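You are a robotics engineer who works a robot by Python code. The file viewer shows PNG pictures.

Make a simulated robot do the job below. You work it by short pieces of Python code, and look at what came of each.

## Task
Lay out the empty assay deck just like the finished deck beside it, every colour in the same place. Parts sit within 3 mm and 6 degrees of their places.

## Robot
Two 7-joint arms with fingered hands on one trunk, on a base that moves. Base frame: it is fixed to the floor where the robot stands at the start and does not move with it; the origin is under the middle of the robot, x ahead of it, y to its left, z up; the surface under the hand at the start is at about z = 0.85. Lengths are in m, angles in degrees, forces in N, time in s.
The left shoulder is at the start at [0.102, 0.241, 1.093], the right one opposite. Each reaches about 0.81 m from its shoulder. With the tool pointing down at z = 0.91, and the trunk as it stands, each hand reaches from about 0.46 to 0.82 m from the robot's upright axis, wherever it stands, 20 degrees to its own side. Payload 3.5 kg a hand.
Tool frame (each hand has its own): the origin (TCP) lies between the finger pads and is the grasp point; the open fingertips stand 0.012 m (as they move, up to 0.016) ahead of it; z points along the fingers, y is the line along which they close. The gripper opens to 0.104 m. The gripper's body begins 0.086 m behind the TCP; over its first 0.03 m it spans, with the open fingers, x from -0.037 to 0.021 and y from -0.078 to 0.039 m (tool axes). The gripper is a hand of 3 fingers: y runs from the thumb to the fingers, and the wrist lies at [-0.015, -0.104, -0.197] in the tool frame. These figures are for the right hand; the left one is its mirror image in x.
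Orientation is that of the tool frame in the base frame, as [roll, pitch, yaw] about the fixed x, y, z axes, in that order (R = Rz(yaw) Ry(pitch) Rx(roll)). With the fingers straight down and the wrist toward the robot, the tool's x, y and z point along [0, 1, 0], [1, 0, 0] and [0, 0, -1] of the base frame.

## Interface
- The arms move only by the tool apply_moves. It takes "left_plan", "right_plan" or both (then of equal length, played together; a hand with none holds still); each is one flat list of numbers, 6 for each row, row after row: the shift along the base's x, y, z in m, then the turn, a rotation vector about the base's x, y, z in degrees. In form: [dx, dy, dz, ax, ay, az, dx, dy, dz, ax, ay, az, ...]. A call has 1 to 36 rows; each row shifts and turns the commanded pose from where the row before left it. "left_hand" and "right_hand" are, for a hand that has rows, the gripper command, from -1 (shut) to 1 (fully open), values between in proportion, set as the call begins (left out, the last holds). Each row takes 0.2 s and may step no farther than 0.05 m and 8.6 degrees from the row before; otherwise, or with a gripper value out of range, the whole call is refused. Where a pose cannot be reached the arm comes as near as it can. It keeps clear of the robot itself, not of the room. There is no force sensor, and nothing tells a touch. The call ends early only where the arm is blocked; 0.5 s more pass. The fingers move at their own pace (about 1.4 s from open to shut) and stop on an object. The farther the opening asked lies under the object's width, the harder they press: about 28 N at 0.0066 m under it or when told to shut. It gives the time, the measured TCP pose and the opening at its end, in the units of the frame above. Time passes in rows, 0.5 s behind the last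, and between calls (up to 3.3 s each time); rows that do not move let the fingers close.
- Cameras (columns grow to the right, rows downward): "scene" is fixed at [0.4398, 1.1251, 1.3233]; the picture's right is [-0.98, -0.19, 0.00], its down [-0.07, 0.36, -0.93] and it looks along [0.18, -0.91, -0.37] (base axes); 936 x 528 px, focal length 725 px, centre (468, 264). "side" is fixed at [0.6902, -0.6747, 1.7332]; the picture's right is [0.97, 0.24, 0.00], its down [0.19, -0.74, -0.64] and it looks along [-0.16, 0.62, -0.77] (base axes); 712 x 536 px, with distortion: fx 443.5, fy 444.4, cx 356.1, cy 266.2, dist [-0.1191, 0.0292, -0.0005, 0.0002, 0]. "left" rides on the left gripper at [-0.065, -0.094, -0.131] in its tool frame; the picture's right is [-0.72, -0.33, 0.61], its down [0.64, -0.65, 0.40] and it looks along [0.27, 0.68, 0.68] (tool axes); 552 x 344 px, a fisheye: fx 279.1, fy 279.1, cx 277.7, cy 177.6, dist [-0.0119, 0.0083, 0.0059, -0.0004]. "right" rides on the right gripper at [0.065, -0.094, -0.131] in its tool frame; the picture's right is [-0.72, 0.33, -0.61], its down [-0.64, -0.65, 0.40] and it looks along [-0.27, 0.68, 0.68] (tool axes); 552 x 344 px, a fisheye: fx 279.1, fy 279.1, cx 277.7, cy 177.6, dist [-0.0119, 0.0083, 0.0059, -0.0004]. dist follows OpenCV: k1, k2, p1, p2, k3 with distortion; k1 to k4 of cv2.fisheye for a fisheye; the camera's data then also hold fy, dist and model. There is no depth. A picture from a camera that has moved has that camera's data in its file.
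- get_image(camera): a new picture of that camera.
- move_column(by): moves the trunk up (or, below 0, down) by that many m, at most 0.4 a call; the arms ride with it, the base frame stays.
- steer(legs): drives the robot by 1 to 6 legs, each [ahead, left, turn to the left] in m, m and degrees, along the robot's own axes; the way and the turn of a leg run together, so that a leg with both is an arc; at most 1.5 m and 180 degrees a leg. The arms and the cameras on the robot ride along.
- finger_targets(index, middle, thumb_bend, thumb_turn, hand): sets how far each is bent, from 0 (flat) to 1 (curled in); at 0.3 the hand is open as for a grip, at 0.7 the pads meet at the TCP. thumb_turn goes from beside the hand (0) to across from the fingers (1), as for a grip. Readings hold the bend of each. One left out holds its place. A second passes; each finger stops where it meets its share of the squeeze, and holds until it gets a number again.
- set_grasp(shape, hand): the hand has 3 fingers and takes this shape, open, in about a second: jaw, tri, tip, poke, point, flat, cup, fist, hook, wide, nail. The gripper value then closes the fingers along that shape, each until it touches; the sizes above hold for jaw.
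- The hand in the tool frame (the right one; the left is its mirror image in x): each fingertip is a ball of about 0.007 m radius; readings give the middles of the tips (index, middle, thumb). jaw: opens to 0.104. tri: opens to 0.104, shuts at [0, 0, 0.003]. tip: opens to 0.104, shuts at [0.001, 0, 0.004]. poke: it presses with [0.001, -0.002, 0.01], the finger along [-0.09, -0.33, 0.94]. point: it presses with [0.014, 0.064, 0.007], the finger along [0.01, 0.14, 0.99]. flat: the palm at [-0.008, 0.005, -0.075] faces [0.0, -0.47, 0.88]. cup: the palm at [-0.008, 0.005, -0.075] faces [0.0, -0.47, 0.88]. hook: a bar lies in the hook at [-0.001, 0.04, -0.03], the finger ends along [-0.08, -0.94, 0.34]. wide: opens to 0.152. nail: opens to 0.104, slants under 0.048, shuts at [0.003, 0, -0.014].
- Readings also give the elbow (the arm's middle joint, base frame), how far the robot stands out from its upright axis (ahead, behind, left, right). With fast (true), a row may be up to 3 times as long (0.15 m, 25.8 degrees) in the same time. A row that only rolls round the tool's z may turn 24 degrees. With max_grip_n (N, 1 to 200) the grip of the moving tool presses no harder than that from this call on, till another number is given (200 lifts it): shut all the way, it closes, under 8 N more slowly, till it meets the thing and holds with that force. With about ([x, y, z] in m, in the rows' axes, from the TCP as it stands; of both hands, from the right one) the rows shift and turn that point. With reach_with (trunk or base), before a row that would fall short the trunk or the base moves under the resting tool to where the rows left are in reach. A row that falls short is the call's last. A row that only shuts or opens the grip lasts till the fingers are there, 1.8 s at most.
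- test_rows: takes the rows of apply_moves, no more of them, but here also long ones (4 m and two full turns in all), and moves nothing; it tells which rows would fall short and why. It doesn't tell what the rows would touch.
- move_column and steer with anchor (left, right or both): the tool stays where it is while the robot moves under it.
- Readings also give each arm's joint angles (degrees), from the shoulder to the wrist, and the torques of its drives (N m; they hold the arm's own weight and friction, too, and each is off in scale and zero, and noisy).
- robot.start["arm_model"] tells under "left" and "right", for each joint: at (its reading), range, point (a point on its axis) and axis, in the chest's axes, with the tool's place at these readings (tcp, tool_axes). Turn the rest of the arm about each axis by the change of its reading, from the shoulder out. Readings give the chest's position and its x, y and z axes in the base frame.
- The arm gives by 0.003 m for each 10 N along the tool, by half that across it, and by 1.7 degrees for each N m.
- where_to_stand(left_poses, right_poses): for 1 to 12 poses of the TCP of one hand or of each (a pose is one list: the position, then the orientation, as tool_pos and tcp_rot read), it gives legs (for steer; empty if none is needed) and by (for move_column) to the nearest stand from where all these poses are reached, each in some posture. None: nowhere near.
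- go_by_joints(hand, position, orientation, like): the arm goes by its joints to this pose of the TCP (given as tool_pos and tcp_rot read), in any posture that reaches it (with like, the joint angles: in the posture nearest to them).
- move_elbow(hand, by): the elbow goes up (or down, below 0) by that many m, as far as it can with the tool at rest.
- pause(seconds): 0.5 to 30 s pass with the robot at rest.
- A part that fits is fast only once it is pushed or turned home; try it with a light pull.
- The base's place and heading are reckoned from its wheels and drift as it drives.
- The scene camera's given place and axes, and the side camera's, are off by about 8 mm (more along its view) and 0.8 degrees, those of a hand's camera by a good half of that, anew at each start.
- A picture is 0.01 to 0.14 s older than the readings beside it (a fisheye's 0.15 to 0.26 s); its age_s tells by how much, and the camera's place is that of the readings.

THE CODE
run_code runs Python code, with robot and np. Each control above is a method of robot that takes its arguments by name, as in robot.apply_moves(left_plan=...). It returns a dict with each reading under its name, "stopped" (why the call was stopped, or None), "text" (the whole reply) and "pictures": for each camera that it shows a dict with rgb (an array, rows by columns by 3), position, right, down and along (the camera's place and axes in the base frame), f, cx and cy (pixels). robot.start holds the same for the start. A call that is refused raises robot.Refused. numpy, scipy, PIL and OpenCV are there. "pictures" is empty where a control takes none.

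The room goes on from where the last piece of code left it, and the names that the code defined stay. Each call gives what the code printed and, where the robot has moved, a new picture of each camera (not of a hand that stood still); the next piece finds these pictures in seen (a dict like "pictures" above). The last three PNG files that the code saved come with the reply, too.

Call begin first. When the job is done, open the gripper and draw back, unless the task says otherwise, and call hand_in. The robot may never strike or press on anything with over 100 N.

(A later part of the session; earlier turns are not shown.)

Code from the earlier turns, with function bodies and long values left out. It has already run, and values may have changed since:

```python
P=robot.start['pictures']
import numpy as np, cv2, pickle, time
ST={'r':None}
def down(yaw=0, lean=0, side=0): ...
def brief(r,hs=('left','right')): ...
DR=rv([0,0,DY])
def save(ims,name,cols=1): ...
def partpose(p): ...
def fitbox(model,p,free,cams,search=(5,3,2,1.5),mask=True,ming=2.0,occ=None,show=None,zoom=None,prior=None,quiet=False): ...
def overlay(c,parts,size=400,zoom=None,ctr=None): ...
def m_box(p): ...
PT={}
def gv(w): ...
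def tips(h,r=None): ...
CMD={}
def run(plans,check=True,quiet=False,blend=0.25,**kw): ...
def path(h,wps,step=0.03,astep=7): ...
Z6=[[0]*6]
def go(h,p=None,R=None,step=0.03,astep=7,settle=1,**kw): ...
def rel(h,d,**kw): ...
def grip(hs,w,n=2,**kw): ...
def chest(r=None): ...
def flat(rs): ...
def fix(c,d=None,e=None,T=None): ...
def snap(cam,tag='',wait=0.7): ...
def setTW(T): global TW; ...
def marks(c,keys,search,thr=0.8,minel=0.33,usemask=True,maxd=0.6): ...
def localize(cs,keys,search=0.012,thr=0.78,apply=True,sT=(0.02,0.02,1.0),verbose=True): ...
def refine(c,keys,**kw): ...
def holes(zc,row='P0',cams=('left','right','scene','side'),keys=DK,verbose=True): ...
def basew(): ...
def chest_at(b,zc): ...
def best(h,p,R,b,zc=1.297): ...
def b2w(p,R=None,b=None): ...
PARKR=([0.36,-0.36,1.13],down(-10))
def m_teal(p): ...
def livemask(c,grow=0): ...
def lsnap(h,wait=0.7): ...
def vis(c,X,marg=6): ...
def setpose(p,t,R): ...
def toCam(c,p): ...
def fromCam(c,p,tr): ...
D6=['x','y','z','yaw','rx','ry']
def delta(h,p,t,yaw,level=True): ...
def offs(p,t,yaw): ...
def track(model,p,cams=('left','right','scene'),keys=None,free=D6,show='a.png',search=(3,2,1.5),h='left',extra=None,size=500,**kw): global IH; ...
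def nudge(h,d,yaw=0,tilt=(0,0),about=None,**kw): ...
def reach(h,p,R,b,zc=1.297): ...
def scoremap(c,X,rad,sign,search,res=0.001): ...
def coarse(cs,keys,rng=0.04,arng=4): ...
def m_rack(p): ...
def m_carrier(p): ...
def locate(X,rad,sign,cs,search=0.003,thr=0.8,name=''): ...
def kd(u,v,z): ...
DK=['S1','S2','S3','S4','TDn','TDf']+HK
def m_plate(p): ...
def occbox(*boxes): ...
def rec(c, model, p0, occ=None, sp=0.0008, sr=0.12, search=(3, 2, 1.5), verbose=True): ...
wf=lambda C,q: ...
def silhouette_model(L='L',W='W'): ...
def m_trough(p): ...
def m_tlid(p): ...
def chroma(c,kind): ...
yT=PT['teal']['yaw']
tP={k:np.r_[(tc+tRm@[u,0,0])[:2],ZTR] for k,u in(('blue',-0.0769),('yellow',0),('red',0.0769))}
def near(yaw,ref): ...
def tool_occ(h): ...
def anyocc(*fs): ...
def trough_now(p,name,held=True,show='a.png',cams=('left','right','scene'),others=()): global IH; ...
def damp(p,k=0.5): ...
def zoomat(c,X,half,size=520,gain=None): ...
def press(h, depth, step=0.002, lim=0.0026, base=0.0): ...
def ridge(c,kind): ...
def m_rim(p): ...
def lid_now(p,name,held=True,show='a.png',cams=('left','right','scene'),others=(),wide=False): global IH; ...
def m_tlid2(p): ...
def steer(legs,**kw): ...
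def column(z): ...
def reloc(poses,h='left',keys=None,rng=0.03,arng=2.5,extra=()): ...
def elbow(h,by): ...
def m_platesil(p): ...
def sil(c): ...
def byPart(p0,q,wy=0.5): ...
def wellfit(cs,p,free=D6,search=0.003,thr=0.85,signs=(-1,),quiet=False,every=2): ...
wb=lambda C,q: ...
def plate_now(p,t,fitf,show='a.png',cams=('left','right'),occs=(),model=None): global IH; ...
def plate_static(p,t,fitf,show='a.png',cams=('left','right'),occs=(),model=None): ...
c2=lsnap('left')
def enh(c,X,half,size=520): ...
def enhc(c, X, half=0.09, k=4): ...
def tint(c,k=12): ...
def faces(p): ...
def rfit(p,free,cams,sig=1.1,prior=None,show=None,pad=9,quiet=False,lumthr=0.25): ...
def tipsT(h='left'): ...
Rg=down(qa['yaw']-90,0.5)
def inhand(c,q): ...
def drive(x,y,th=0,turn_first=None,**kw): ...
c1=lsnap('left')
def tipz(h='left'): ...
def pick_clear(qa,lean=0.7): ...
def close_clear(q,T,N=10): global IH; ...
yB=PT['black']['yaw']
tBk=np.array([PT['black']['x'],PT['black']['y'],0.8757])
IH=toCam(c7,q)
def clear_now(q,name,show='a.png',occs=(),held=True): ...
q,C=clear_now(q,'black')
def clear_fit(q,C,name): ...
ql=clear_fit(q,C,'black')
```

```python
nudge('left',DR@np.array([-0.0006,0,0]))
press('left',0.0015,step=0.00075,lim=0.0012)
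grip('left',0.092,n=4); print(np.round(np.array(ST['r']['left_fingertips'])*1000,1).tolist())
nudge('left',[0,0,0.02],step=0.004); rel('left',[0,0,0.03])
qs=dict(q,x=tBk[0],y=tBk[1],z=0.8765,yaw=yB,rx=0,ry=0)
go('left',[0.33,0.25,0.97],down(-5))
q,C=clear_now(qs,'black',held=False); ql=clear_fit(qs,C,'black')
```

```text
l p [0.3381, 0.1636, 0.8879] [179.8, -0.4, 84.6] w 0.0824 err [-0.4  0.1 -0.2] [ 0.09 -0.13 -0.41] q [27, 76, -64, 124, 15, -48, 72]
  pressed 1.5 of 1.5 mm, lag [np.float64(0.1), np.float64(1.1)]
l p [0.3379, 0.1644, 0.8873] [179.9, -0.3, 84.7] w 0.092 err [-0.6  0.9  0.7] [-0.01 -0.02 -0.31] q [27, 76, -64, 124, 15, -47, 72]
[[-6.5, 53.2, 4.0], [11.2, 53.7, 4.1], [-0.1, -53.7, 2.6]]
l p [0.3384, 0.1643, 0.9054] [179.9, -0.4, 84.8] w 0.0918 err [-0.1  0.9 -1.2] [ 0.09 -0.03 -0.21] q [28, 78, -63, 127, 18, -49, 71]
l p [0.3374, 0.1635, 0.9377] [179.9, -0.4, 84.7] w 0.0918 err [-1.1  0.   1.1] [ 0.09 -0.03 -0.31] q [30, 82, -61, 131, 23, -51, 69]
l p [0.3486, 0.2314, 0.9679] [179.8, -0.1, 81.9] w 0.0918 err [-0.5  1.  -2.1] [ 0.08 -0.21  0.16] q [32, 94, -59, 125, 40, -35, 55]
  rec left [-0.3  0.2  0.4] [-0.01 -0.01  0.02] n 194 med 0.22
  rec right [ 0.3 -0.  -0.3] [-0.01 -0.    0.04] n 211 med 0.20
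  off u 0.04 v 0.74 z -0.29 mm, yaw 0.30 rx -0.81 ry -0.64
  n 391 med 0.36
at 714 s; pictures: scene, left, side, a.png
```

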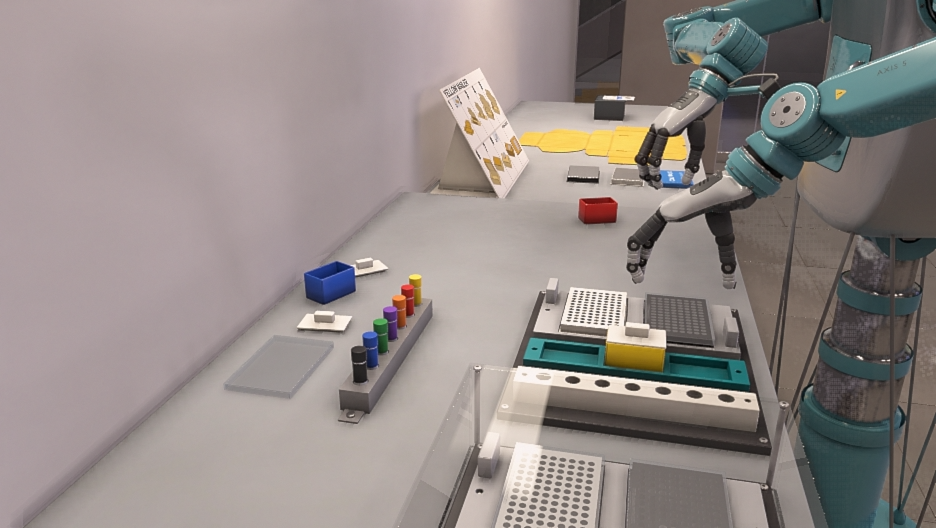

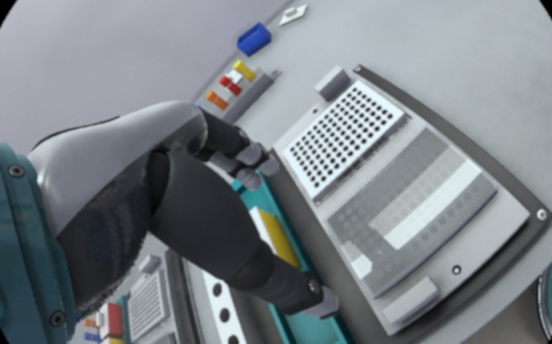

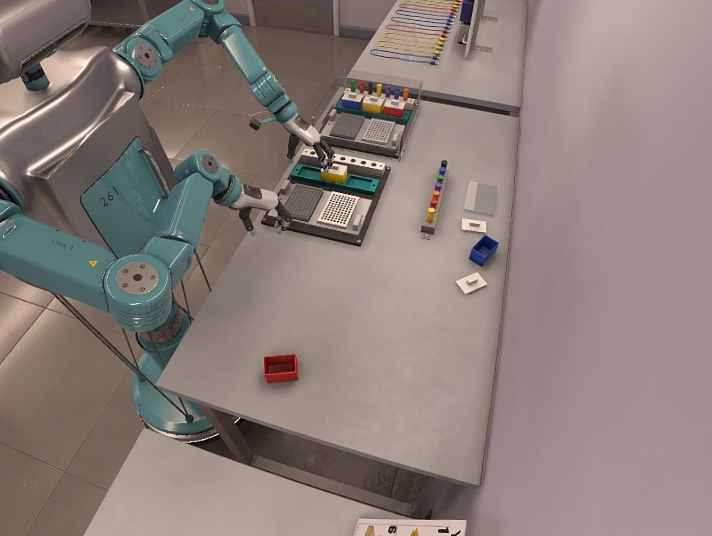

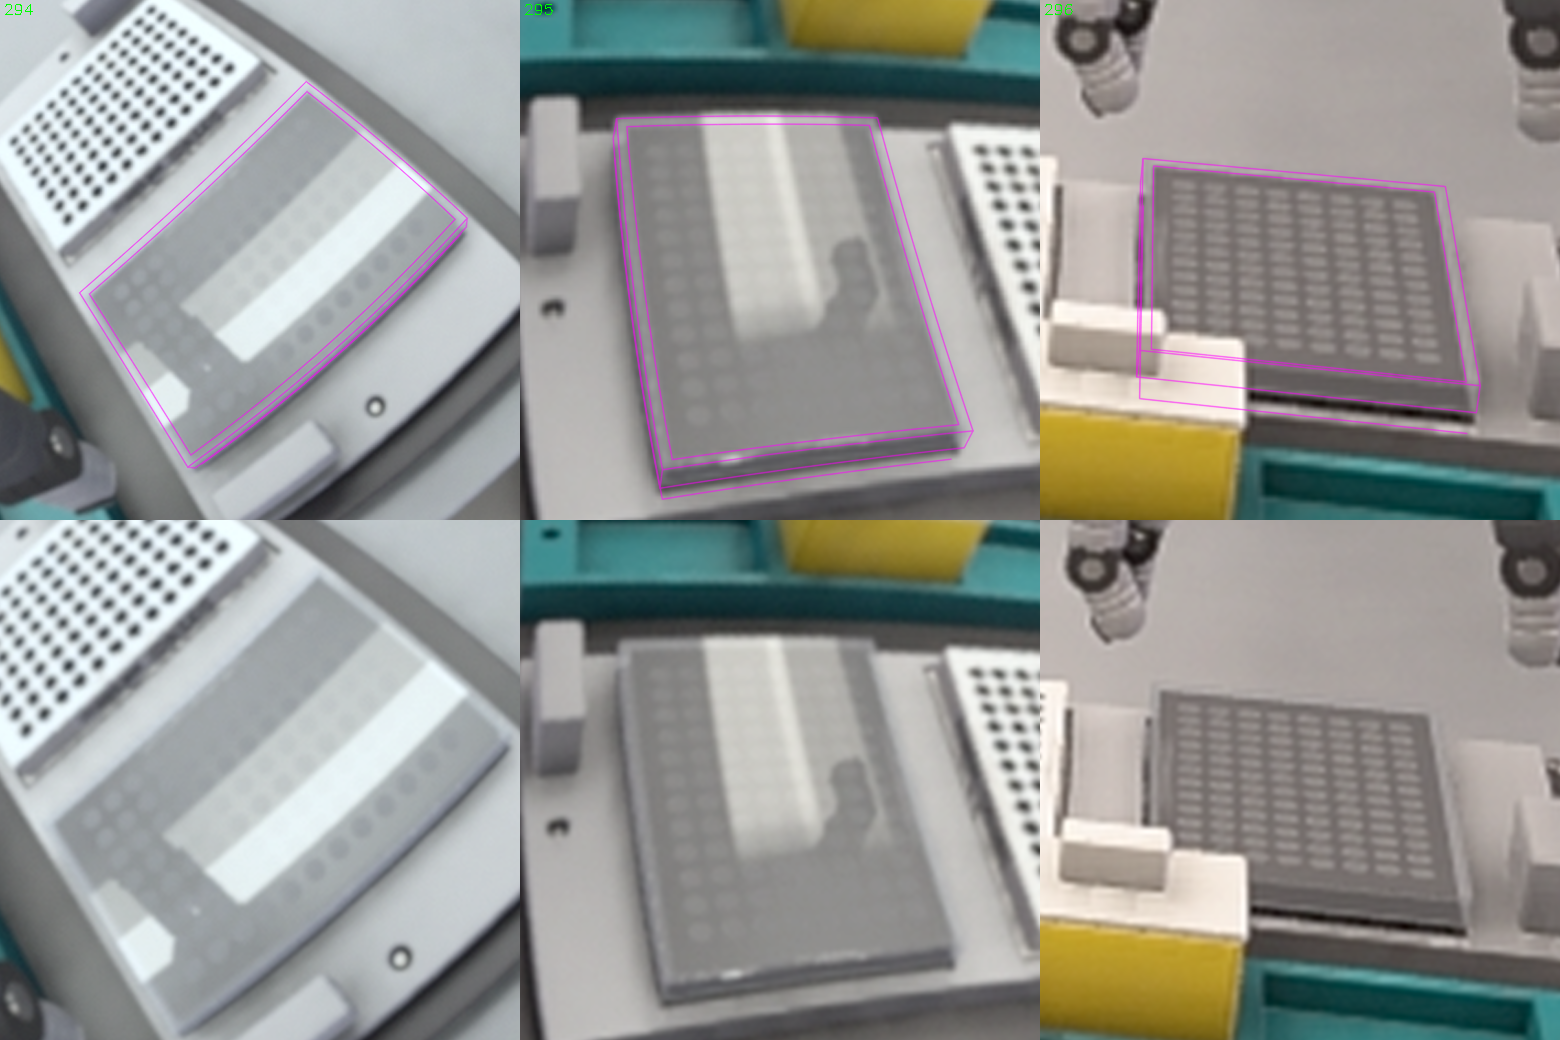

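```python
PT['lidA']=dict(ql,x=tBk[0],y=tBk[1],z=0.8762,yaw=yB,rx=0,ry=0)
go('right',[0.33,-0.25,1.10],down(15)); go('right',*b2w(*PARKR))
P=PT['red']; Rg=down(P['yaw']-90)
go('left',[0.42,0.05,1.0],down(-30),left_hand=gv(0.066)); go('left',[0.44,-0.2,0.98],down(-60))
c1=lsnap('left')
go('left',[P['x'],P['y'],0.935],Rg)
c2=lsnap('left')
q=fitbox(m_box,P,['x','y','yaw'],[chroma(c1,'red'),chroma(c2,'red')],search=(8,5,3,2,1.5),show='a.png',occ=tool_occ('left'))
```

```text
r p [0.3194, -0.2683, 1.1003] [180.0, -0.2, 101.9] w 0.0395 err [-1.2  0.5  0.3] [0.19 0.05 0.16] q [84, 42, -79, 141, -128, 92, -101]
Traceback (most recent call last):
  File "code126", line 2, in <module>
    go('right',[0.33,-0.25,1.10],down(15)); go('right',*b2w(*PARKR))
                                            ~~^^^^^^^^^^^^^^^^^^^^^^
  File "code25", line 37, in go
    def go(h,p=None,R=None,step=0.03,astep=7,settle=1,**kw): return run({h:path(h,[(p,R)],step,astep)+Z6*settle},**kw)
                                                                    ~~~^^^^^^^^^^^^^^^^^^^^^^^^^^^^^^^^^^^^^^^^^^^^^^^
  File "code25", line 18, in run
    if bad: raise Short(str(bad))
            ^^^^^^^^^^^^^^^^^^^^^
Short: [('right hand would fall short', 'row 2, 3, 4, 5, 6 (row 2: joint 4 at its end (1 is at the shoulder); short by 0.01 m and 1.0 degrees; another posture of the arm reaches the last pose; with reach_with the robot looks for a place from which the rows are in reach)')]
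at 716 s; pictures: scene, right, side
```

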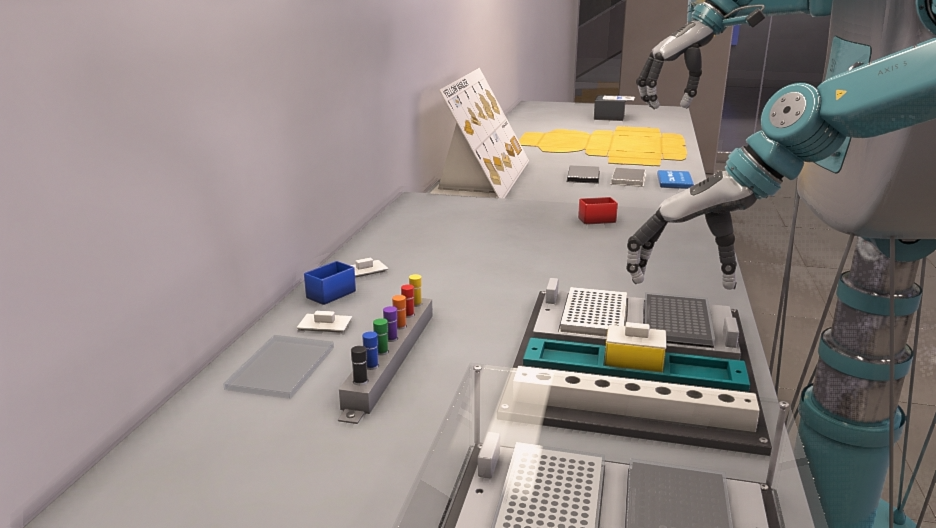

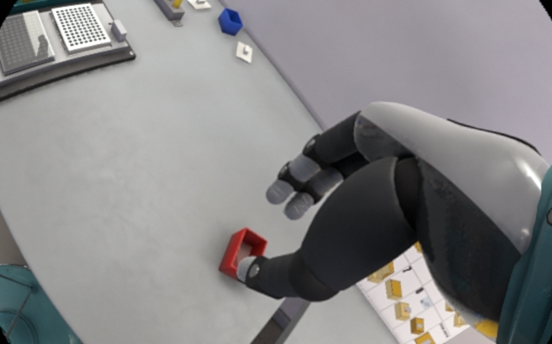

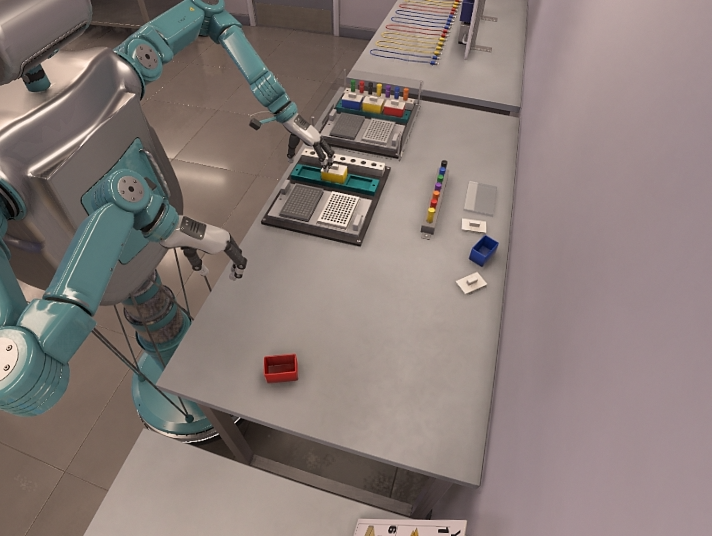

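```python
def parkR():
    p_,R_=b2w(*PARKR); v,Rv=b2w([0.45,-0.24,1.10],down(5))
    run({'right':path('right',[(v,Rv),(p_,R_)])+Z6},quiet=True)
parkR()
P=PT['red']; Rg=down(P['yaw']-90)
go('left',[0.42,0.05,1.0],down(-30),left_hand=gv(0.066)); go('left',[0.44,-0.2,0.98],down(-60))
c1=lsnap('left')
go('left',[P['x'],P['y'],0.935],Rg)
c2=lsnap('left')
q=fitbox(m_box,P,['x','y','yaw'],[chroma(c1,'red'),chroma(c2,'red')],search=(8,5,3,2,1.5),show='a.png',occ=tool_occ('left'))
```

```text
l p [0.4288, 0.0272, 0.9988] [-179.5, 0.1, 57.1] w 0.0665 err [ 1.2  1.7 -1.2] [0.16 0.48 0.36] q [53, 55, -59, 117, 52, -63, 28]
l p [0.4331, -0.225, 0.9798] [-180.0, 0.2, 26.9] w 0.0665 err [-0.2  0.2 -0.2] [-0.1   0.17  0.16] q [63, 14, -70, 86, 56, -62, 5]
l p [0.4288, -0.3286, 0.9351] [180.0, -0.2, 17.3] w 0.0667 err [-0.2 -0.7  0.1] [ 0.07 -0.19  0.05] q [66, -7, -78, 56, 66, -50, -11]
{'x': 0.444, 'y': -0.3075, 'z': 0.85, 'yaw': 21.04, 'L': 0.0662, 'W': 0.0426, 'H': 0.0412, 't': 0.0016, '_n': 139, '_med': 0.3126, 'rx': 0, 'ry': 0}
at 727 s; pictures: scene, right, left, side, a.png
```

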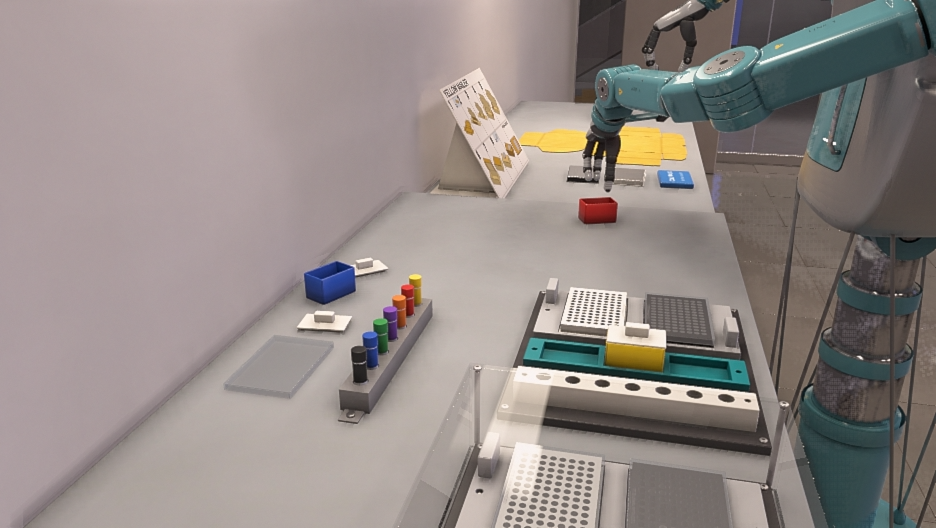

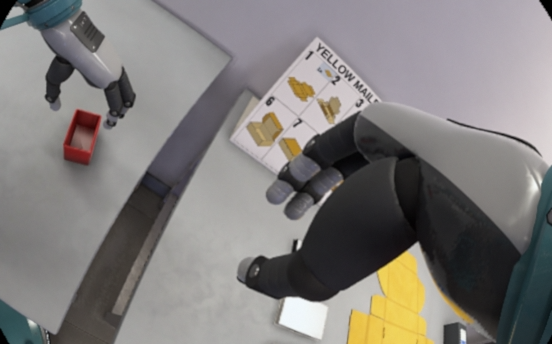

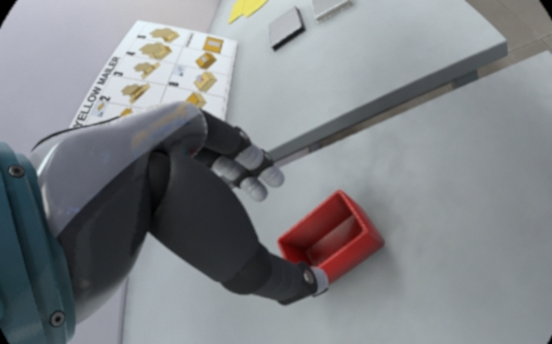

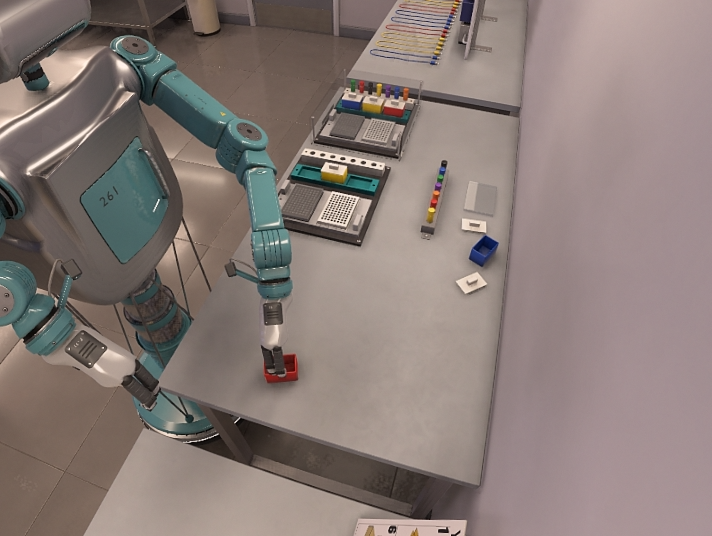

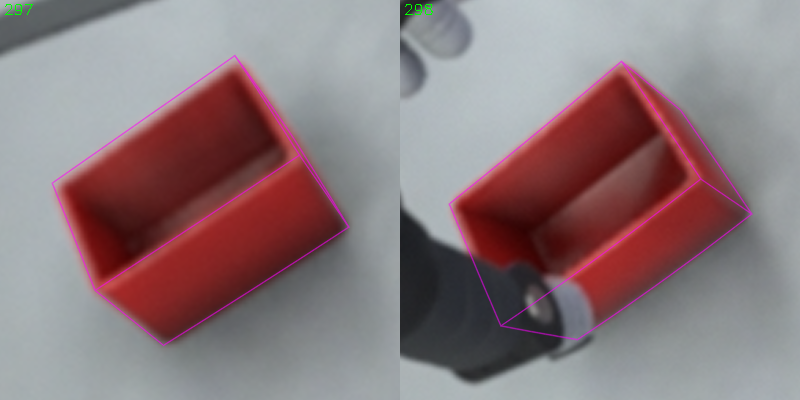

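```python
def pick_trough(P,name,Rg=None,z=0.8815):
    global IH
    Rg=down(P['yaw']-90) if Rg is None else Rg
    pg=np.array([P['x'],P['y'],z])-0.0015*Rg[:,0]
    go('left',pg+[0,0,0.028],Rg,step=0.015)
    c=lsnap('left'); q=fitbox(m_box,P,['x','y','yaw'],[chroma(c,name)],search=(3,2,1.5),occ=tool_occ('left'),quiet=True)
    t,R=partpose(q); T=(tips('left')-t)@R; print('tips in part frame',np.round(T*1000,1).tolist())
    mid=((T[0]+T[1])/2+T[2])/2; d=-R@np.array([mid[0],mid[1],0])*0.8
    if np.linalg.norm(d)>0.005: print('too far off',d); return None
    nudge('left',[d[0],d[1],-0.028],step=0.01)
    grip('left',None,n=5,max_grip_n=15)
    c=lsnap('left'); q=fitbox(m_box,q,['x','y','yaw'],[chroma(c,name)],search=(3,2,1.5),occ=tool_occ('left'),quiet=True); IH=toCam(c,q)
    nudge('left',[0,0,0.03],step=0.008)
    c=lsnap('left'); qe=fromCam(c,q,IH); q=fitbox(m_box,qe,D6,[chroma(c,name)],search=(3,2,1.5),occ=tool_occ('left'),show='a.png',prior=dict(x=0.002,y=0.002,z=0.001,yaw=2,rx=1,ry=1)); print({k:round(qe[k],4) for k in D6})
    IH=toCam(c,q); return q
P=fitbox(m_box,q,['x','y','yaw'],[chroma(c2,'red')],search=(3,2,1.5),occ=tool_occ('left'))
p=pick_trough(P,'red')
```

```text
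{'x': 0.4441, 'y': -0.3076, 'z': 0.85, 'yaw': 20.97, 'L': 0.0662, 'W': 0.0426, 'H': 0.0412, 't': 0.0016, '_n': 75, '_med': 0.2174, 'rx': 0, 'ry': 0}
l p [0.4308, -0.3329, 0.909] [180.0, -0.1, 17.7] w 0.0667 err [ 1.   0.5 -0.5] [ 0.04 -0.09 -0.01] q [66, -9, -83, 50, 69, -45, -13]
tips in part frame [[-6.4, -39.4, 55.1], [11.0, -40.0, 54.3], [-0.1, 40.4, 56.2]]
l p [0.4292, -0.3339, 0.882] [180.0, -0.1, 17.7] w 0.0667 err [-0.  -0.1  0.6] [ 0.03 -0.07 -0.01] q [63, -12, -83, 44, 70, -42, -18]
l p [0.4293, -0.3336, 0.882] [180.0, -0.1, 17.7] w 0.0355 err [0.  0.2 0.6] [ 0.03 -0.07 -0.01] q [63, -12, -83, 44, 70, -42, -18]
l p [0.429, -0.3334, 0.9113] [-179.9, -0.1, 17.7] w 0.0355 err [-0.3  0.3 -0.1] [ 0.12 -0.03 -0.01] q [66, -9, -82, 51, 68, -45, -12]
{'x': 0.4438, 'y': -0.3086, 'z': 0.8786, 'yaw': 24.66, 'L': 0.0662, 'W': 0.0426, 'H': 0.0412, 't': 0.0016, '_n': 28, '_med': 0.1544, 'rx': 0.07, 'ry': 0.11}
{'x': 0.4439, 'y': -0.3087, 'z': 0.8787, 'yaw': 24.2092, 'rx': 0.0547, 'ry': -0.0966}
at 735 s; pictures: scene, left, side, a.png
```

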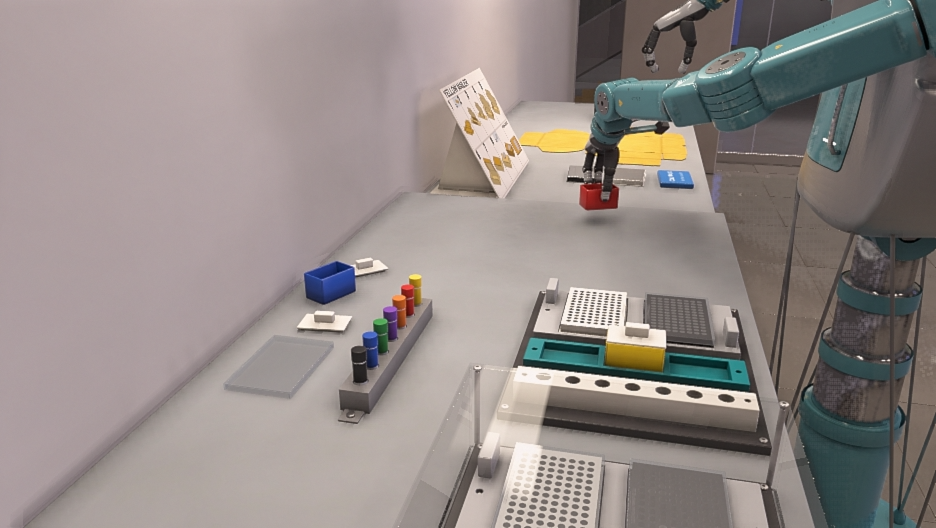

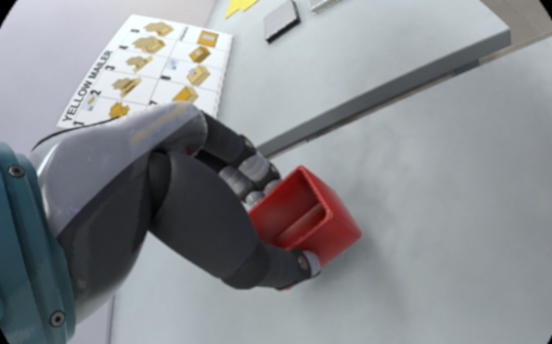

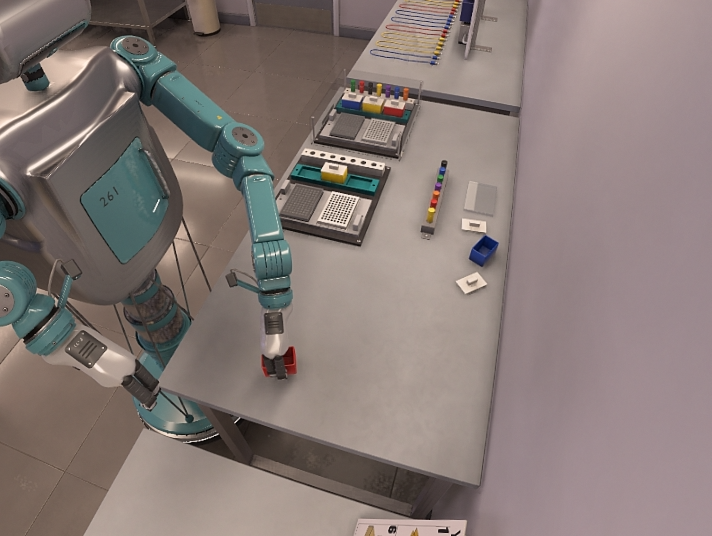

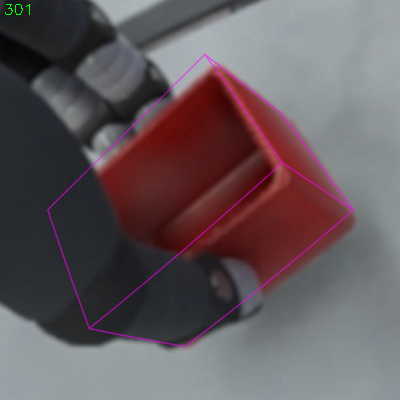

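```python
c=lsnap('left'); cR=lsnap('right',0); cS=snap('scene',wait=0)
q0=dict(P,z=0.8793,yaw=19.5)
q=fitbox(m_box,q0,D6,[chroma(k,'red') for k in (c,cR)],search=(5,3,2,1.5),occ=tool_occ('left'),show='a.png',prior=dict(x=0.002,y=0.002,z=0.001,yaw=3,rx=1,ry=1))
```

```text
{'x': 0.4422, 'y': -0.306, 'z': 0.879, 'yaw': 22.16, 'L': 0.0662, 'W': 0.0426, 'H': 0.0412, 't': 0.0016, '_n': 92, '_med': 0.2584, 'rx': -0.42, 'ry': 0.6}
at 735 s; pictures: scene, side, a.png
```

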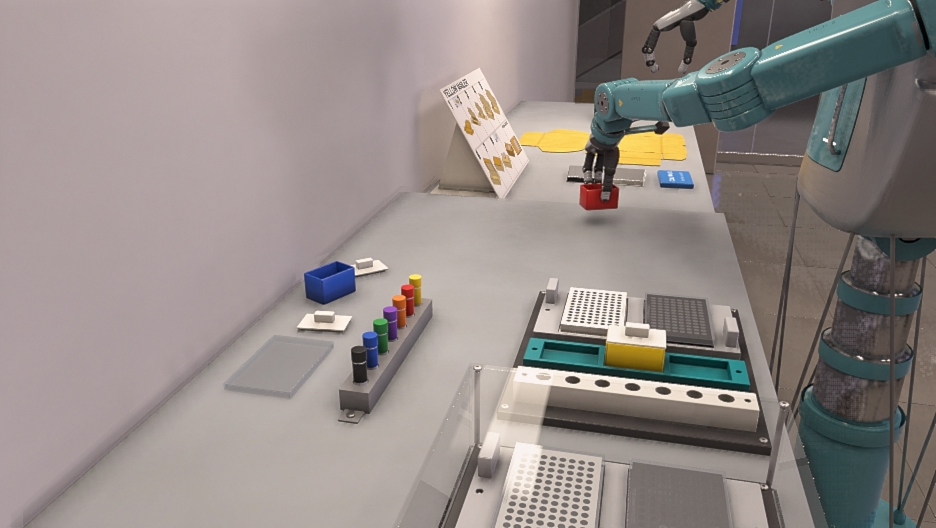

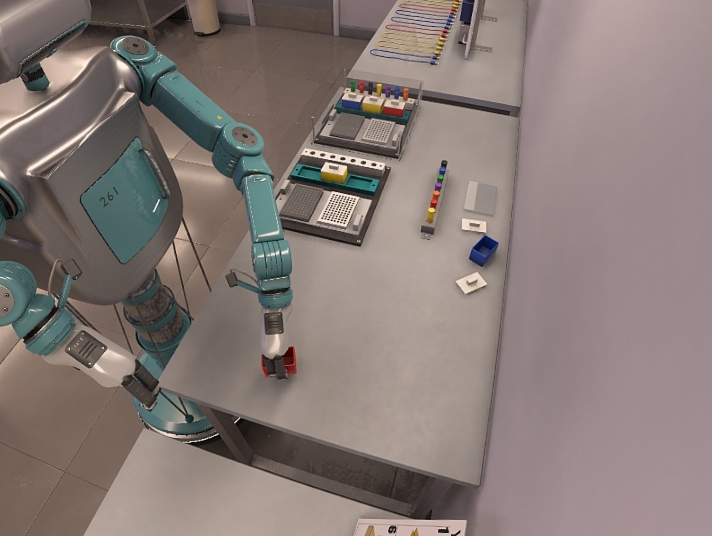

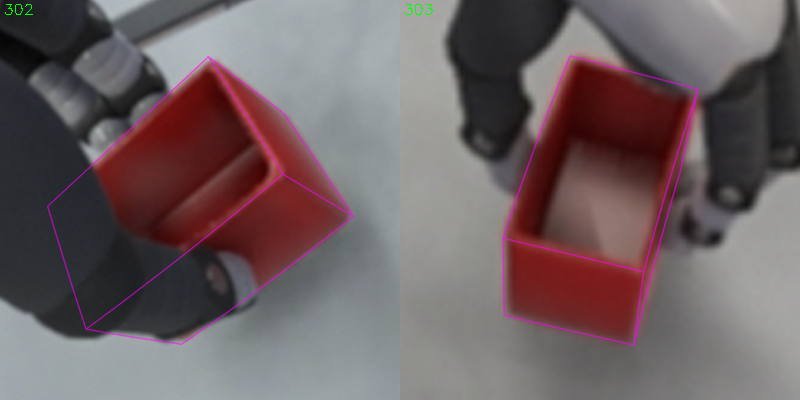

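```python
p=q; IH=toCam(c,q)
run({'left':path('left',[(CMD['left'][0]+[0,0.03,0.07],None),([0.44,-0.05,1.02],down(-85))],0.02,5)+Z6})
drive(-0.04,0.10,0); brief(ST['r'])
v,Rv=b2w([0.45,-0.24,1.10],down(5)); go('right',v,Rv); go('right',[0.45,0.06,1.02],down(36))
cs=reloc([([0.44,0.36,1.03],down(-88))],extra=('right',))
```

```text
l p [0.4402, -0.0755, 1.0176] [-179.7, 0.0, 1.7] w 0.0352 err [-1.6 -0.2 -2.4] [ 0.3   0.03 -0.04] q [73, 36, -74, 89, 96, -64, -40]
base [-0.039  0.098 -0.224]
t=742 | l p=[0.4598, 0.1635, 1.019] e=[179.9, 0.1, 1.3] w=0.0352 q=[73, 36, -74, 89, 96, -63, -41] | r p=[0.3086, -0.2845, 1.1292] e=[179.9, -0.1, 76.3] w=0.0395 q=[81, 95, -70, 142, -116, 74, -119]
r p [0.4084, -0.1686, 1.1] [-179.8, 0.2, 91.6] w 0.0395 err [ 1.5 -0.6 -0. ] [-0.22  0.18  0.1 ] q [79, 63, -72, 128, -124, 78, -120]
r p [0.458, 0.0351, 1.0188] [180.0, 0.1, 122.9] w 0.0395 err [-0.1  1.4 -1.2] [-0.08 -0.06  0.18] q [75, 30, -82, 104, -130, 63, -138]
coarse: score 16.3 of 21, turn 0.00 shift 0.001 -0.001
TW [-0.0065  0.0021  3.2311]
  305 TDn:0.1 H0:0.0 H1:0.2 H2:0.4 H3:0.2 H4:0.3 H5:0.3 H6:0.1 Hn:0.0 Hf:0.0 e [-0.1 -0.1  0.3] [-0.02  0.01  0.03]
  306 S1:0.1 TDf:0.1 H1:0.2 H2:0.1 H3:0.1 H4:0.2 H5:0.1 H6:0.2 Hf:0.2 e [0.1 0.1 0. ] [ 0.02  0.03 -0.04]
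base [-0.04   0.099 -0.269]
at 749 s; pictures: scene, right, left, side
```

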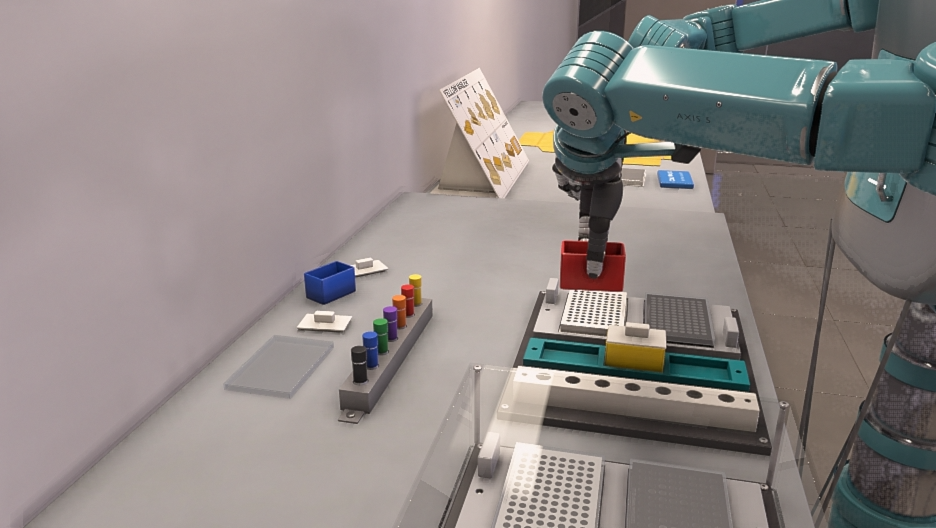

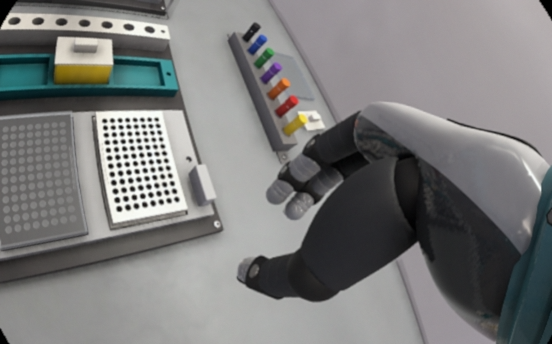

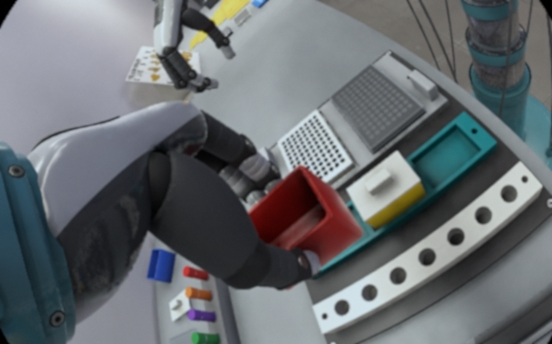

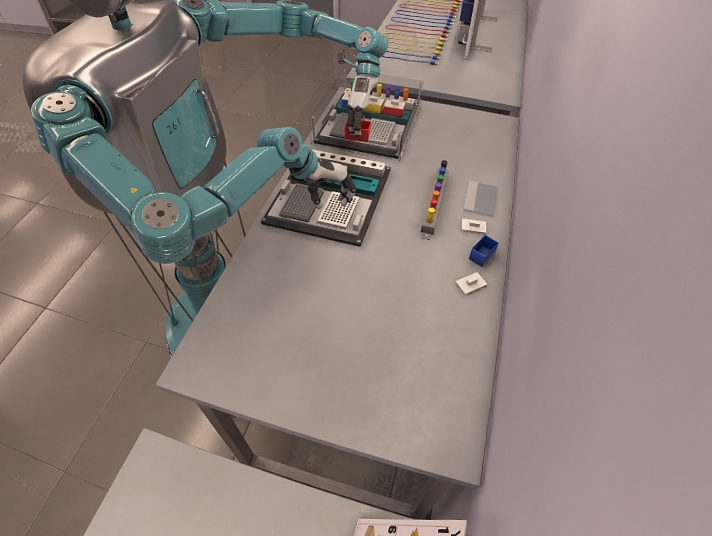

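```python
p=fromCam(cs[0],p,IH)
pc,Rc=delta('left',damp(p),tP['red']+[0,0,0.062],yT); go('left',pc,Rc,step=0.02)
go('right',[0.50,0.10,1.0],down(38))
p,C=trough_now(p,'red',others=[PT['yellow']])
pc,Rc=delta('left',damp(p),tP['red']+[0,0,0.015],yT); go('left',pc,Rc,step=0.01)
p,C=trough_now(p,'red',others=[PT['yellow']],show='b.png')
```

```text
l p [0.4819, 0.2775, 0.9642] [-179.5, 0.0, -6.9] w 0.0351 err [ 0.9 -0.3  0.4] [ 0.22  0.31 -0.14] q [66, 42, -70, 74, 105, -71, -72]
r p [0.5123, 0.069, 1.0009] [-179.8, -0.1, 124.5] w 0.0395 err [ 1.1 -0.1  0.9] [-0.04  0.22 -0.27] q [76, 19, -83, 85, -125, 57, -148]
  rec left [ 0.2  0.1 -0.1] [ 0.   -0.01  0.02] n 174 med 0.20
  rec right [ 0.2  0.4 -0. ] [-0.    0.   -0.02] n 142 med 0.15
  off u 0.13 v 0.06 z 63.46 mm, yaw -0.03 rx -0.10 ry 0.51
  off u -0.27 v 0.14 z 62.56 mm, yaw -0.70 rx 3.14 ry 1.50
  n 181 med 0.36
l p [0.4815, 0.2788, 0.9164] [178.6, -1.1, -5.8] w 0.0351 err [0.3 0.3 0. ] [-0.19 -0.09  0.27] q [62, 40, -70, 68, 106, -66, -78]
  rec left [-0.1  0.2 -0.1] [ 0.02  0.33 -0.12] n 137 med 0.13
  rec right [ 0.4  0.4 -0. ] [-0.    0.   -0.15] n 77 med 0.12
  off u 0.31 v 0.15 z 14.47 mm, yaw 0.14 rx 1.53 ry 0.94
  off u 0.47 v 0.47 z 14.58 mm, yaw 0.14 rx 1.22 ry 0.06
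  n 145 med 0.20
at 754 s; pictures: scene, right, left, side, a.png, b.png
```

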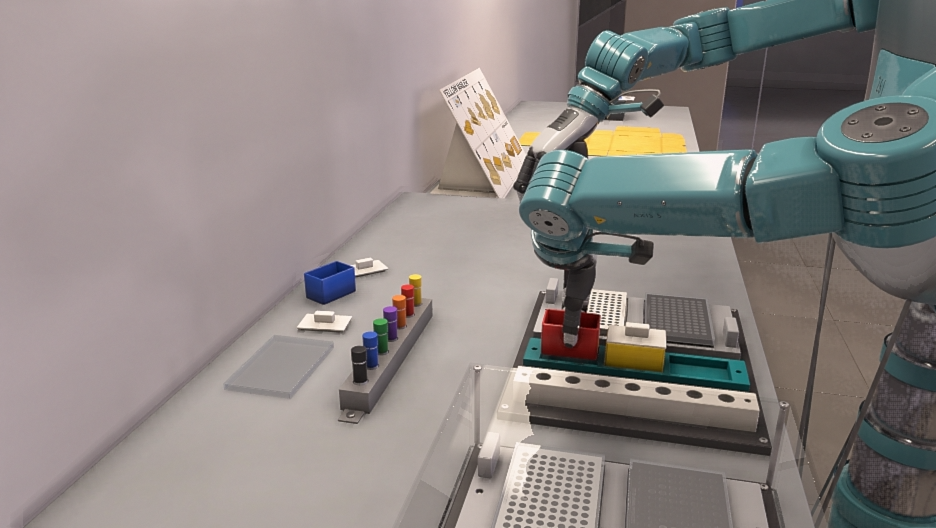

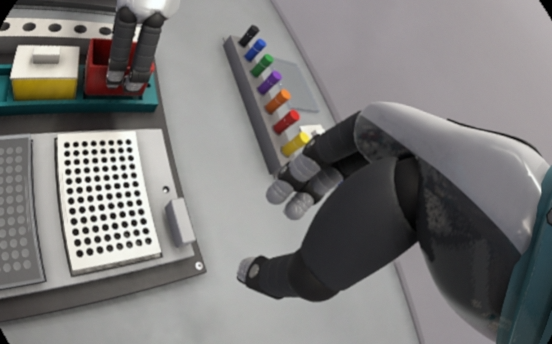

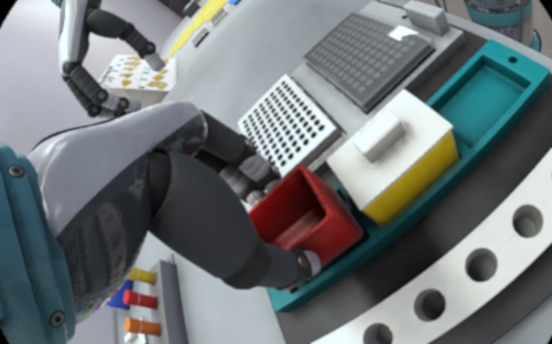

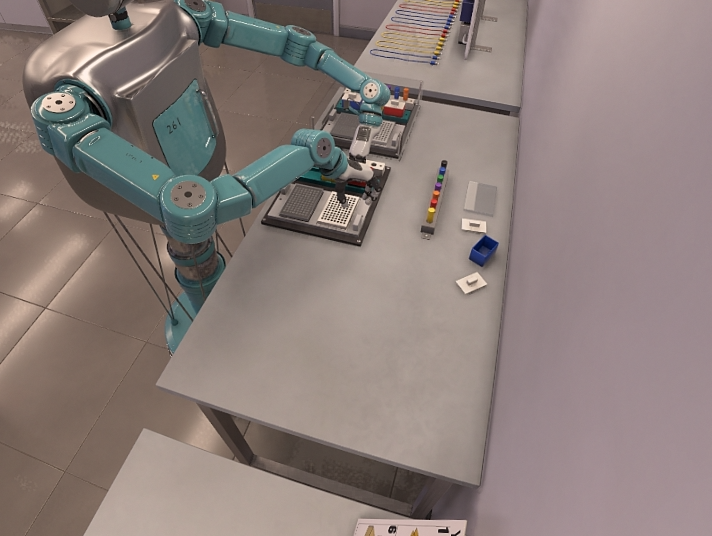

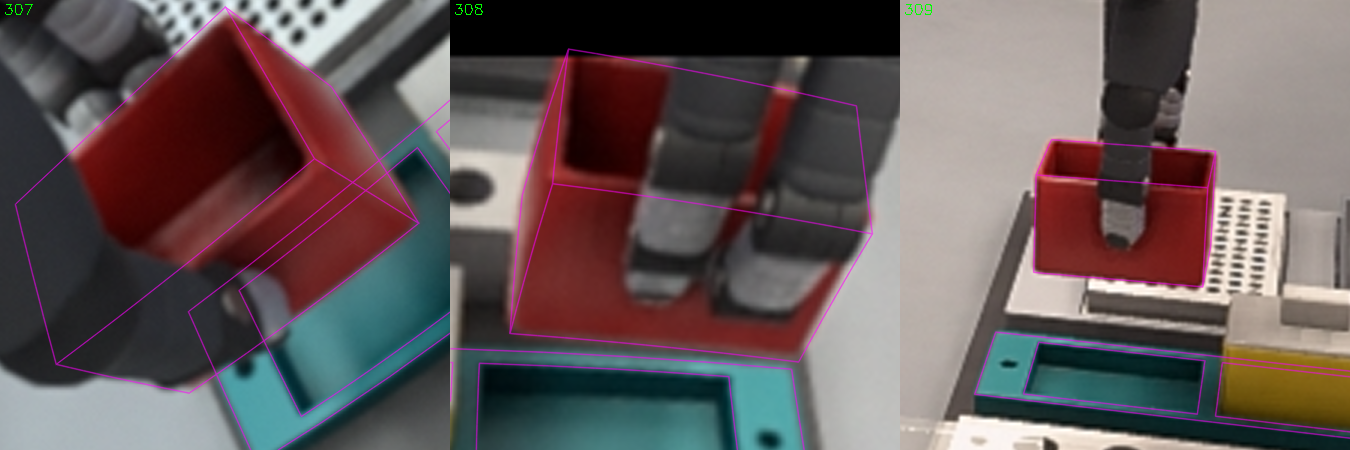

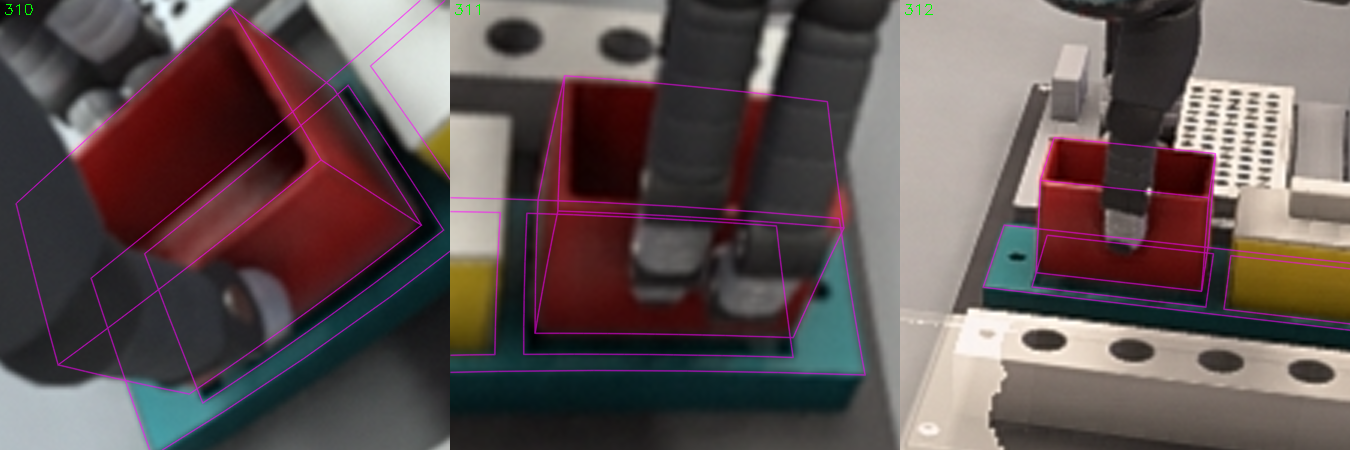

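```python
nudge('left',DR@np.array([-0.0007,-0.0004,-0.003]),yaw=-0.1,step=0.003)
p,C=trough_now(p,'red',others=[PT['yellow']])
```

```text
l p [0.4811, 0.2778, 0.9139] [178.8, -1.1, -6.3] w 0.0351 err [ 0.6 -0.4  0.5] [ 0.06 -0.08 -0.19] q [61, 40, -70, 68, 106, -66, -79]
  rec left [-0.4  0.3  0. ] [0.   0.01 0.07] n 136 med 0.17
  rec right [ 0.4  0.3 -0. ] [-0.    0.   -0.04] n 80 med 0.11
  off u -0.67 v -0.35 z 12.48 mm, yaw -0.19 rx 1.23 ry -0.29
  off u -0.34 v -1.11 z 11.89 mm, yaw -0.82 rx 0.34 ry -0.08
  n 169 med 0.24
at 756 s; pictures: scene, side, a.png
```

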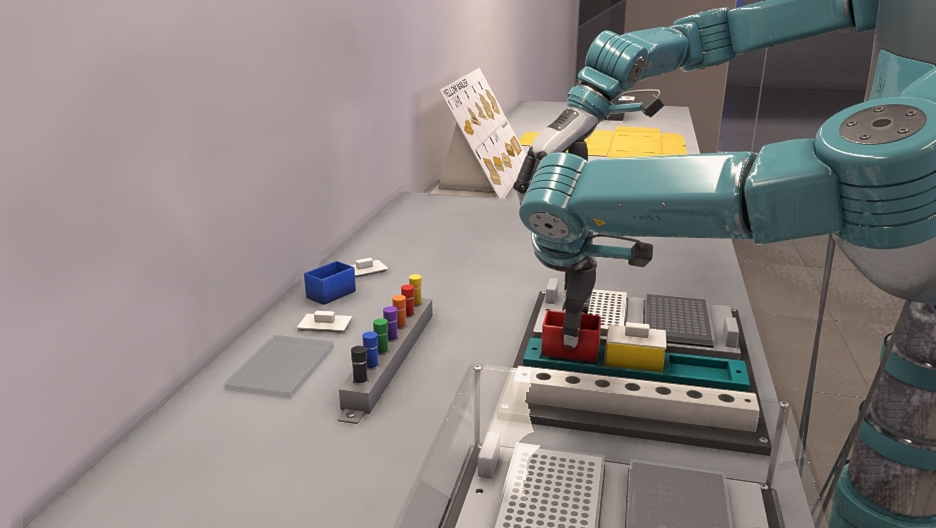

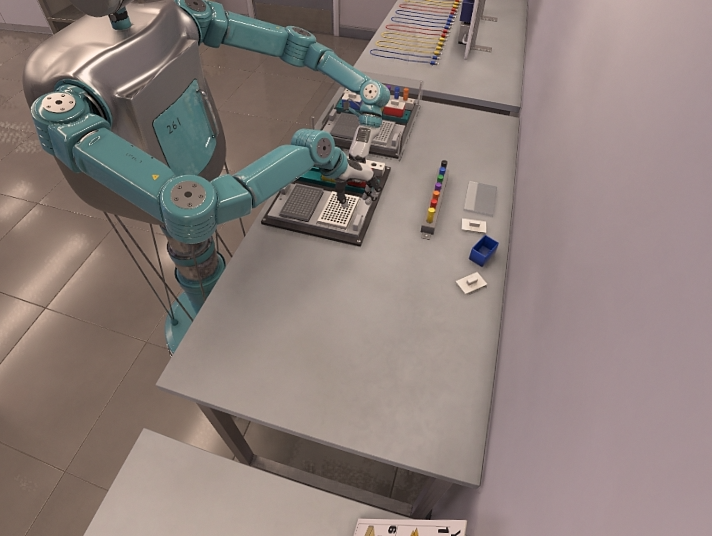

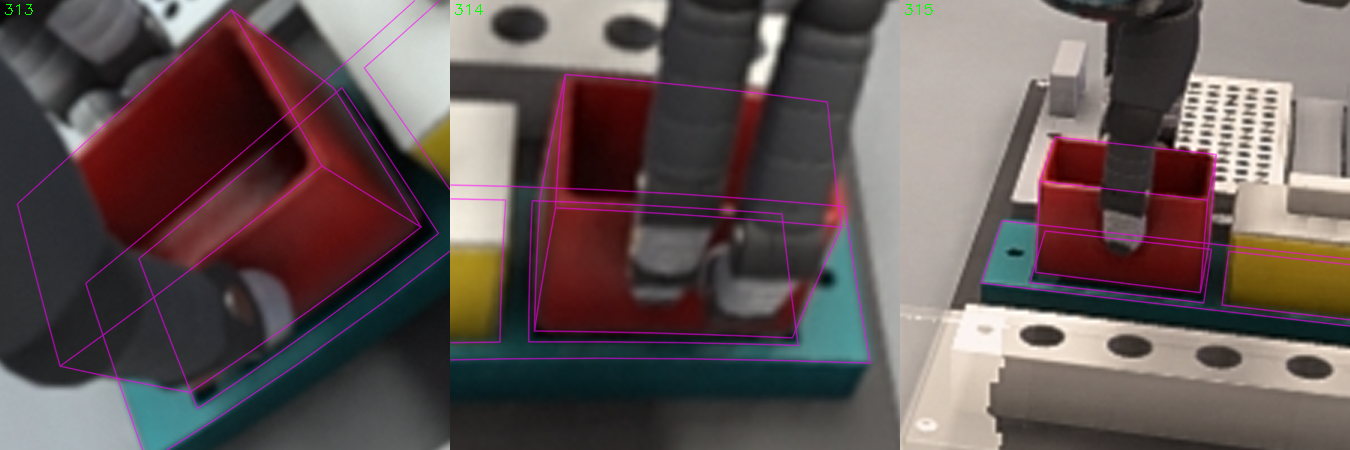

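```python
nudge('left',DR@np.array([0.0001,0.0006,0]),yaw=0.4)
d,e=press('left',0.0135,step=0.0015,lim=0.0022)
p,C=trough_now(p,'red',others=[PT['yellow']])
```

```text
l p [0.4813, 0.2783, 0.9133] [178.7, -1.2, -5.9] w 0.0351 err [ 0.6 -0.5 -0.1] [-0.04 -0.17 -0.19] q [61, 40, -70, 68, 106, -66, -79]
  pressed 12.0 of 13.5 mm, lag [np.float64(-1.7), np.float64(-0.1), np.float64(0.8), np.float64(0.9), np.float64(1.3), np.float64(1.2), np.float64(1.4), np.float64(2.8)]
  rec left [-0.2  0.3  0.2] [ 0.    0.01 -0.01] n 117 med 0.14
  rec right [ 0.3  0.4 -0. ] [-0.   -0.    0.02] n 61 med 0.11
  off u 0.50 v -0.94 z 3.63 mm, yaw -0.38 rx 0.38 ry -0.09
  off u -3.96 v -0.82 z 4.55 mm, yaw -0.05 rx 0.48 ry 10.80
  n 76 med 0.24
at 761 s; pictures: scene, left, side, a.png
```

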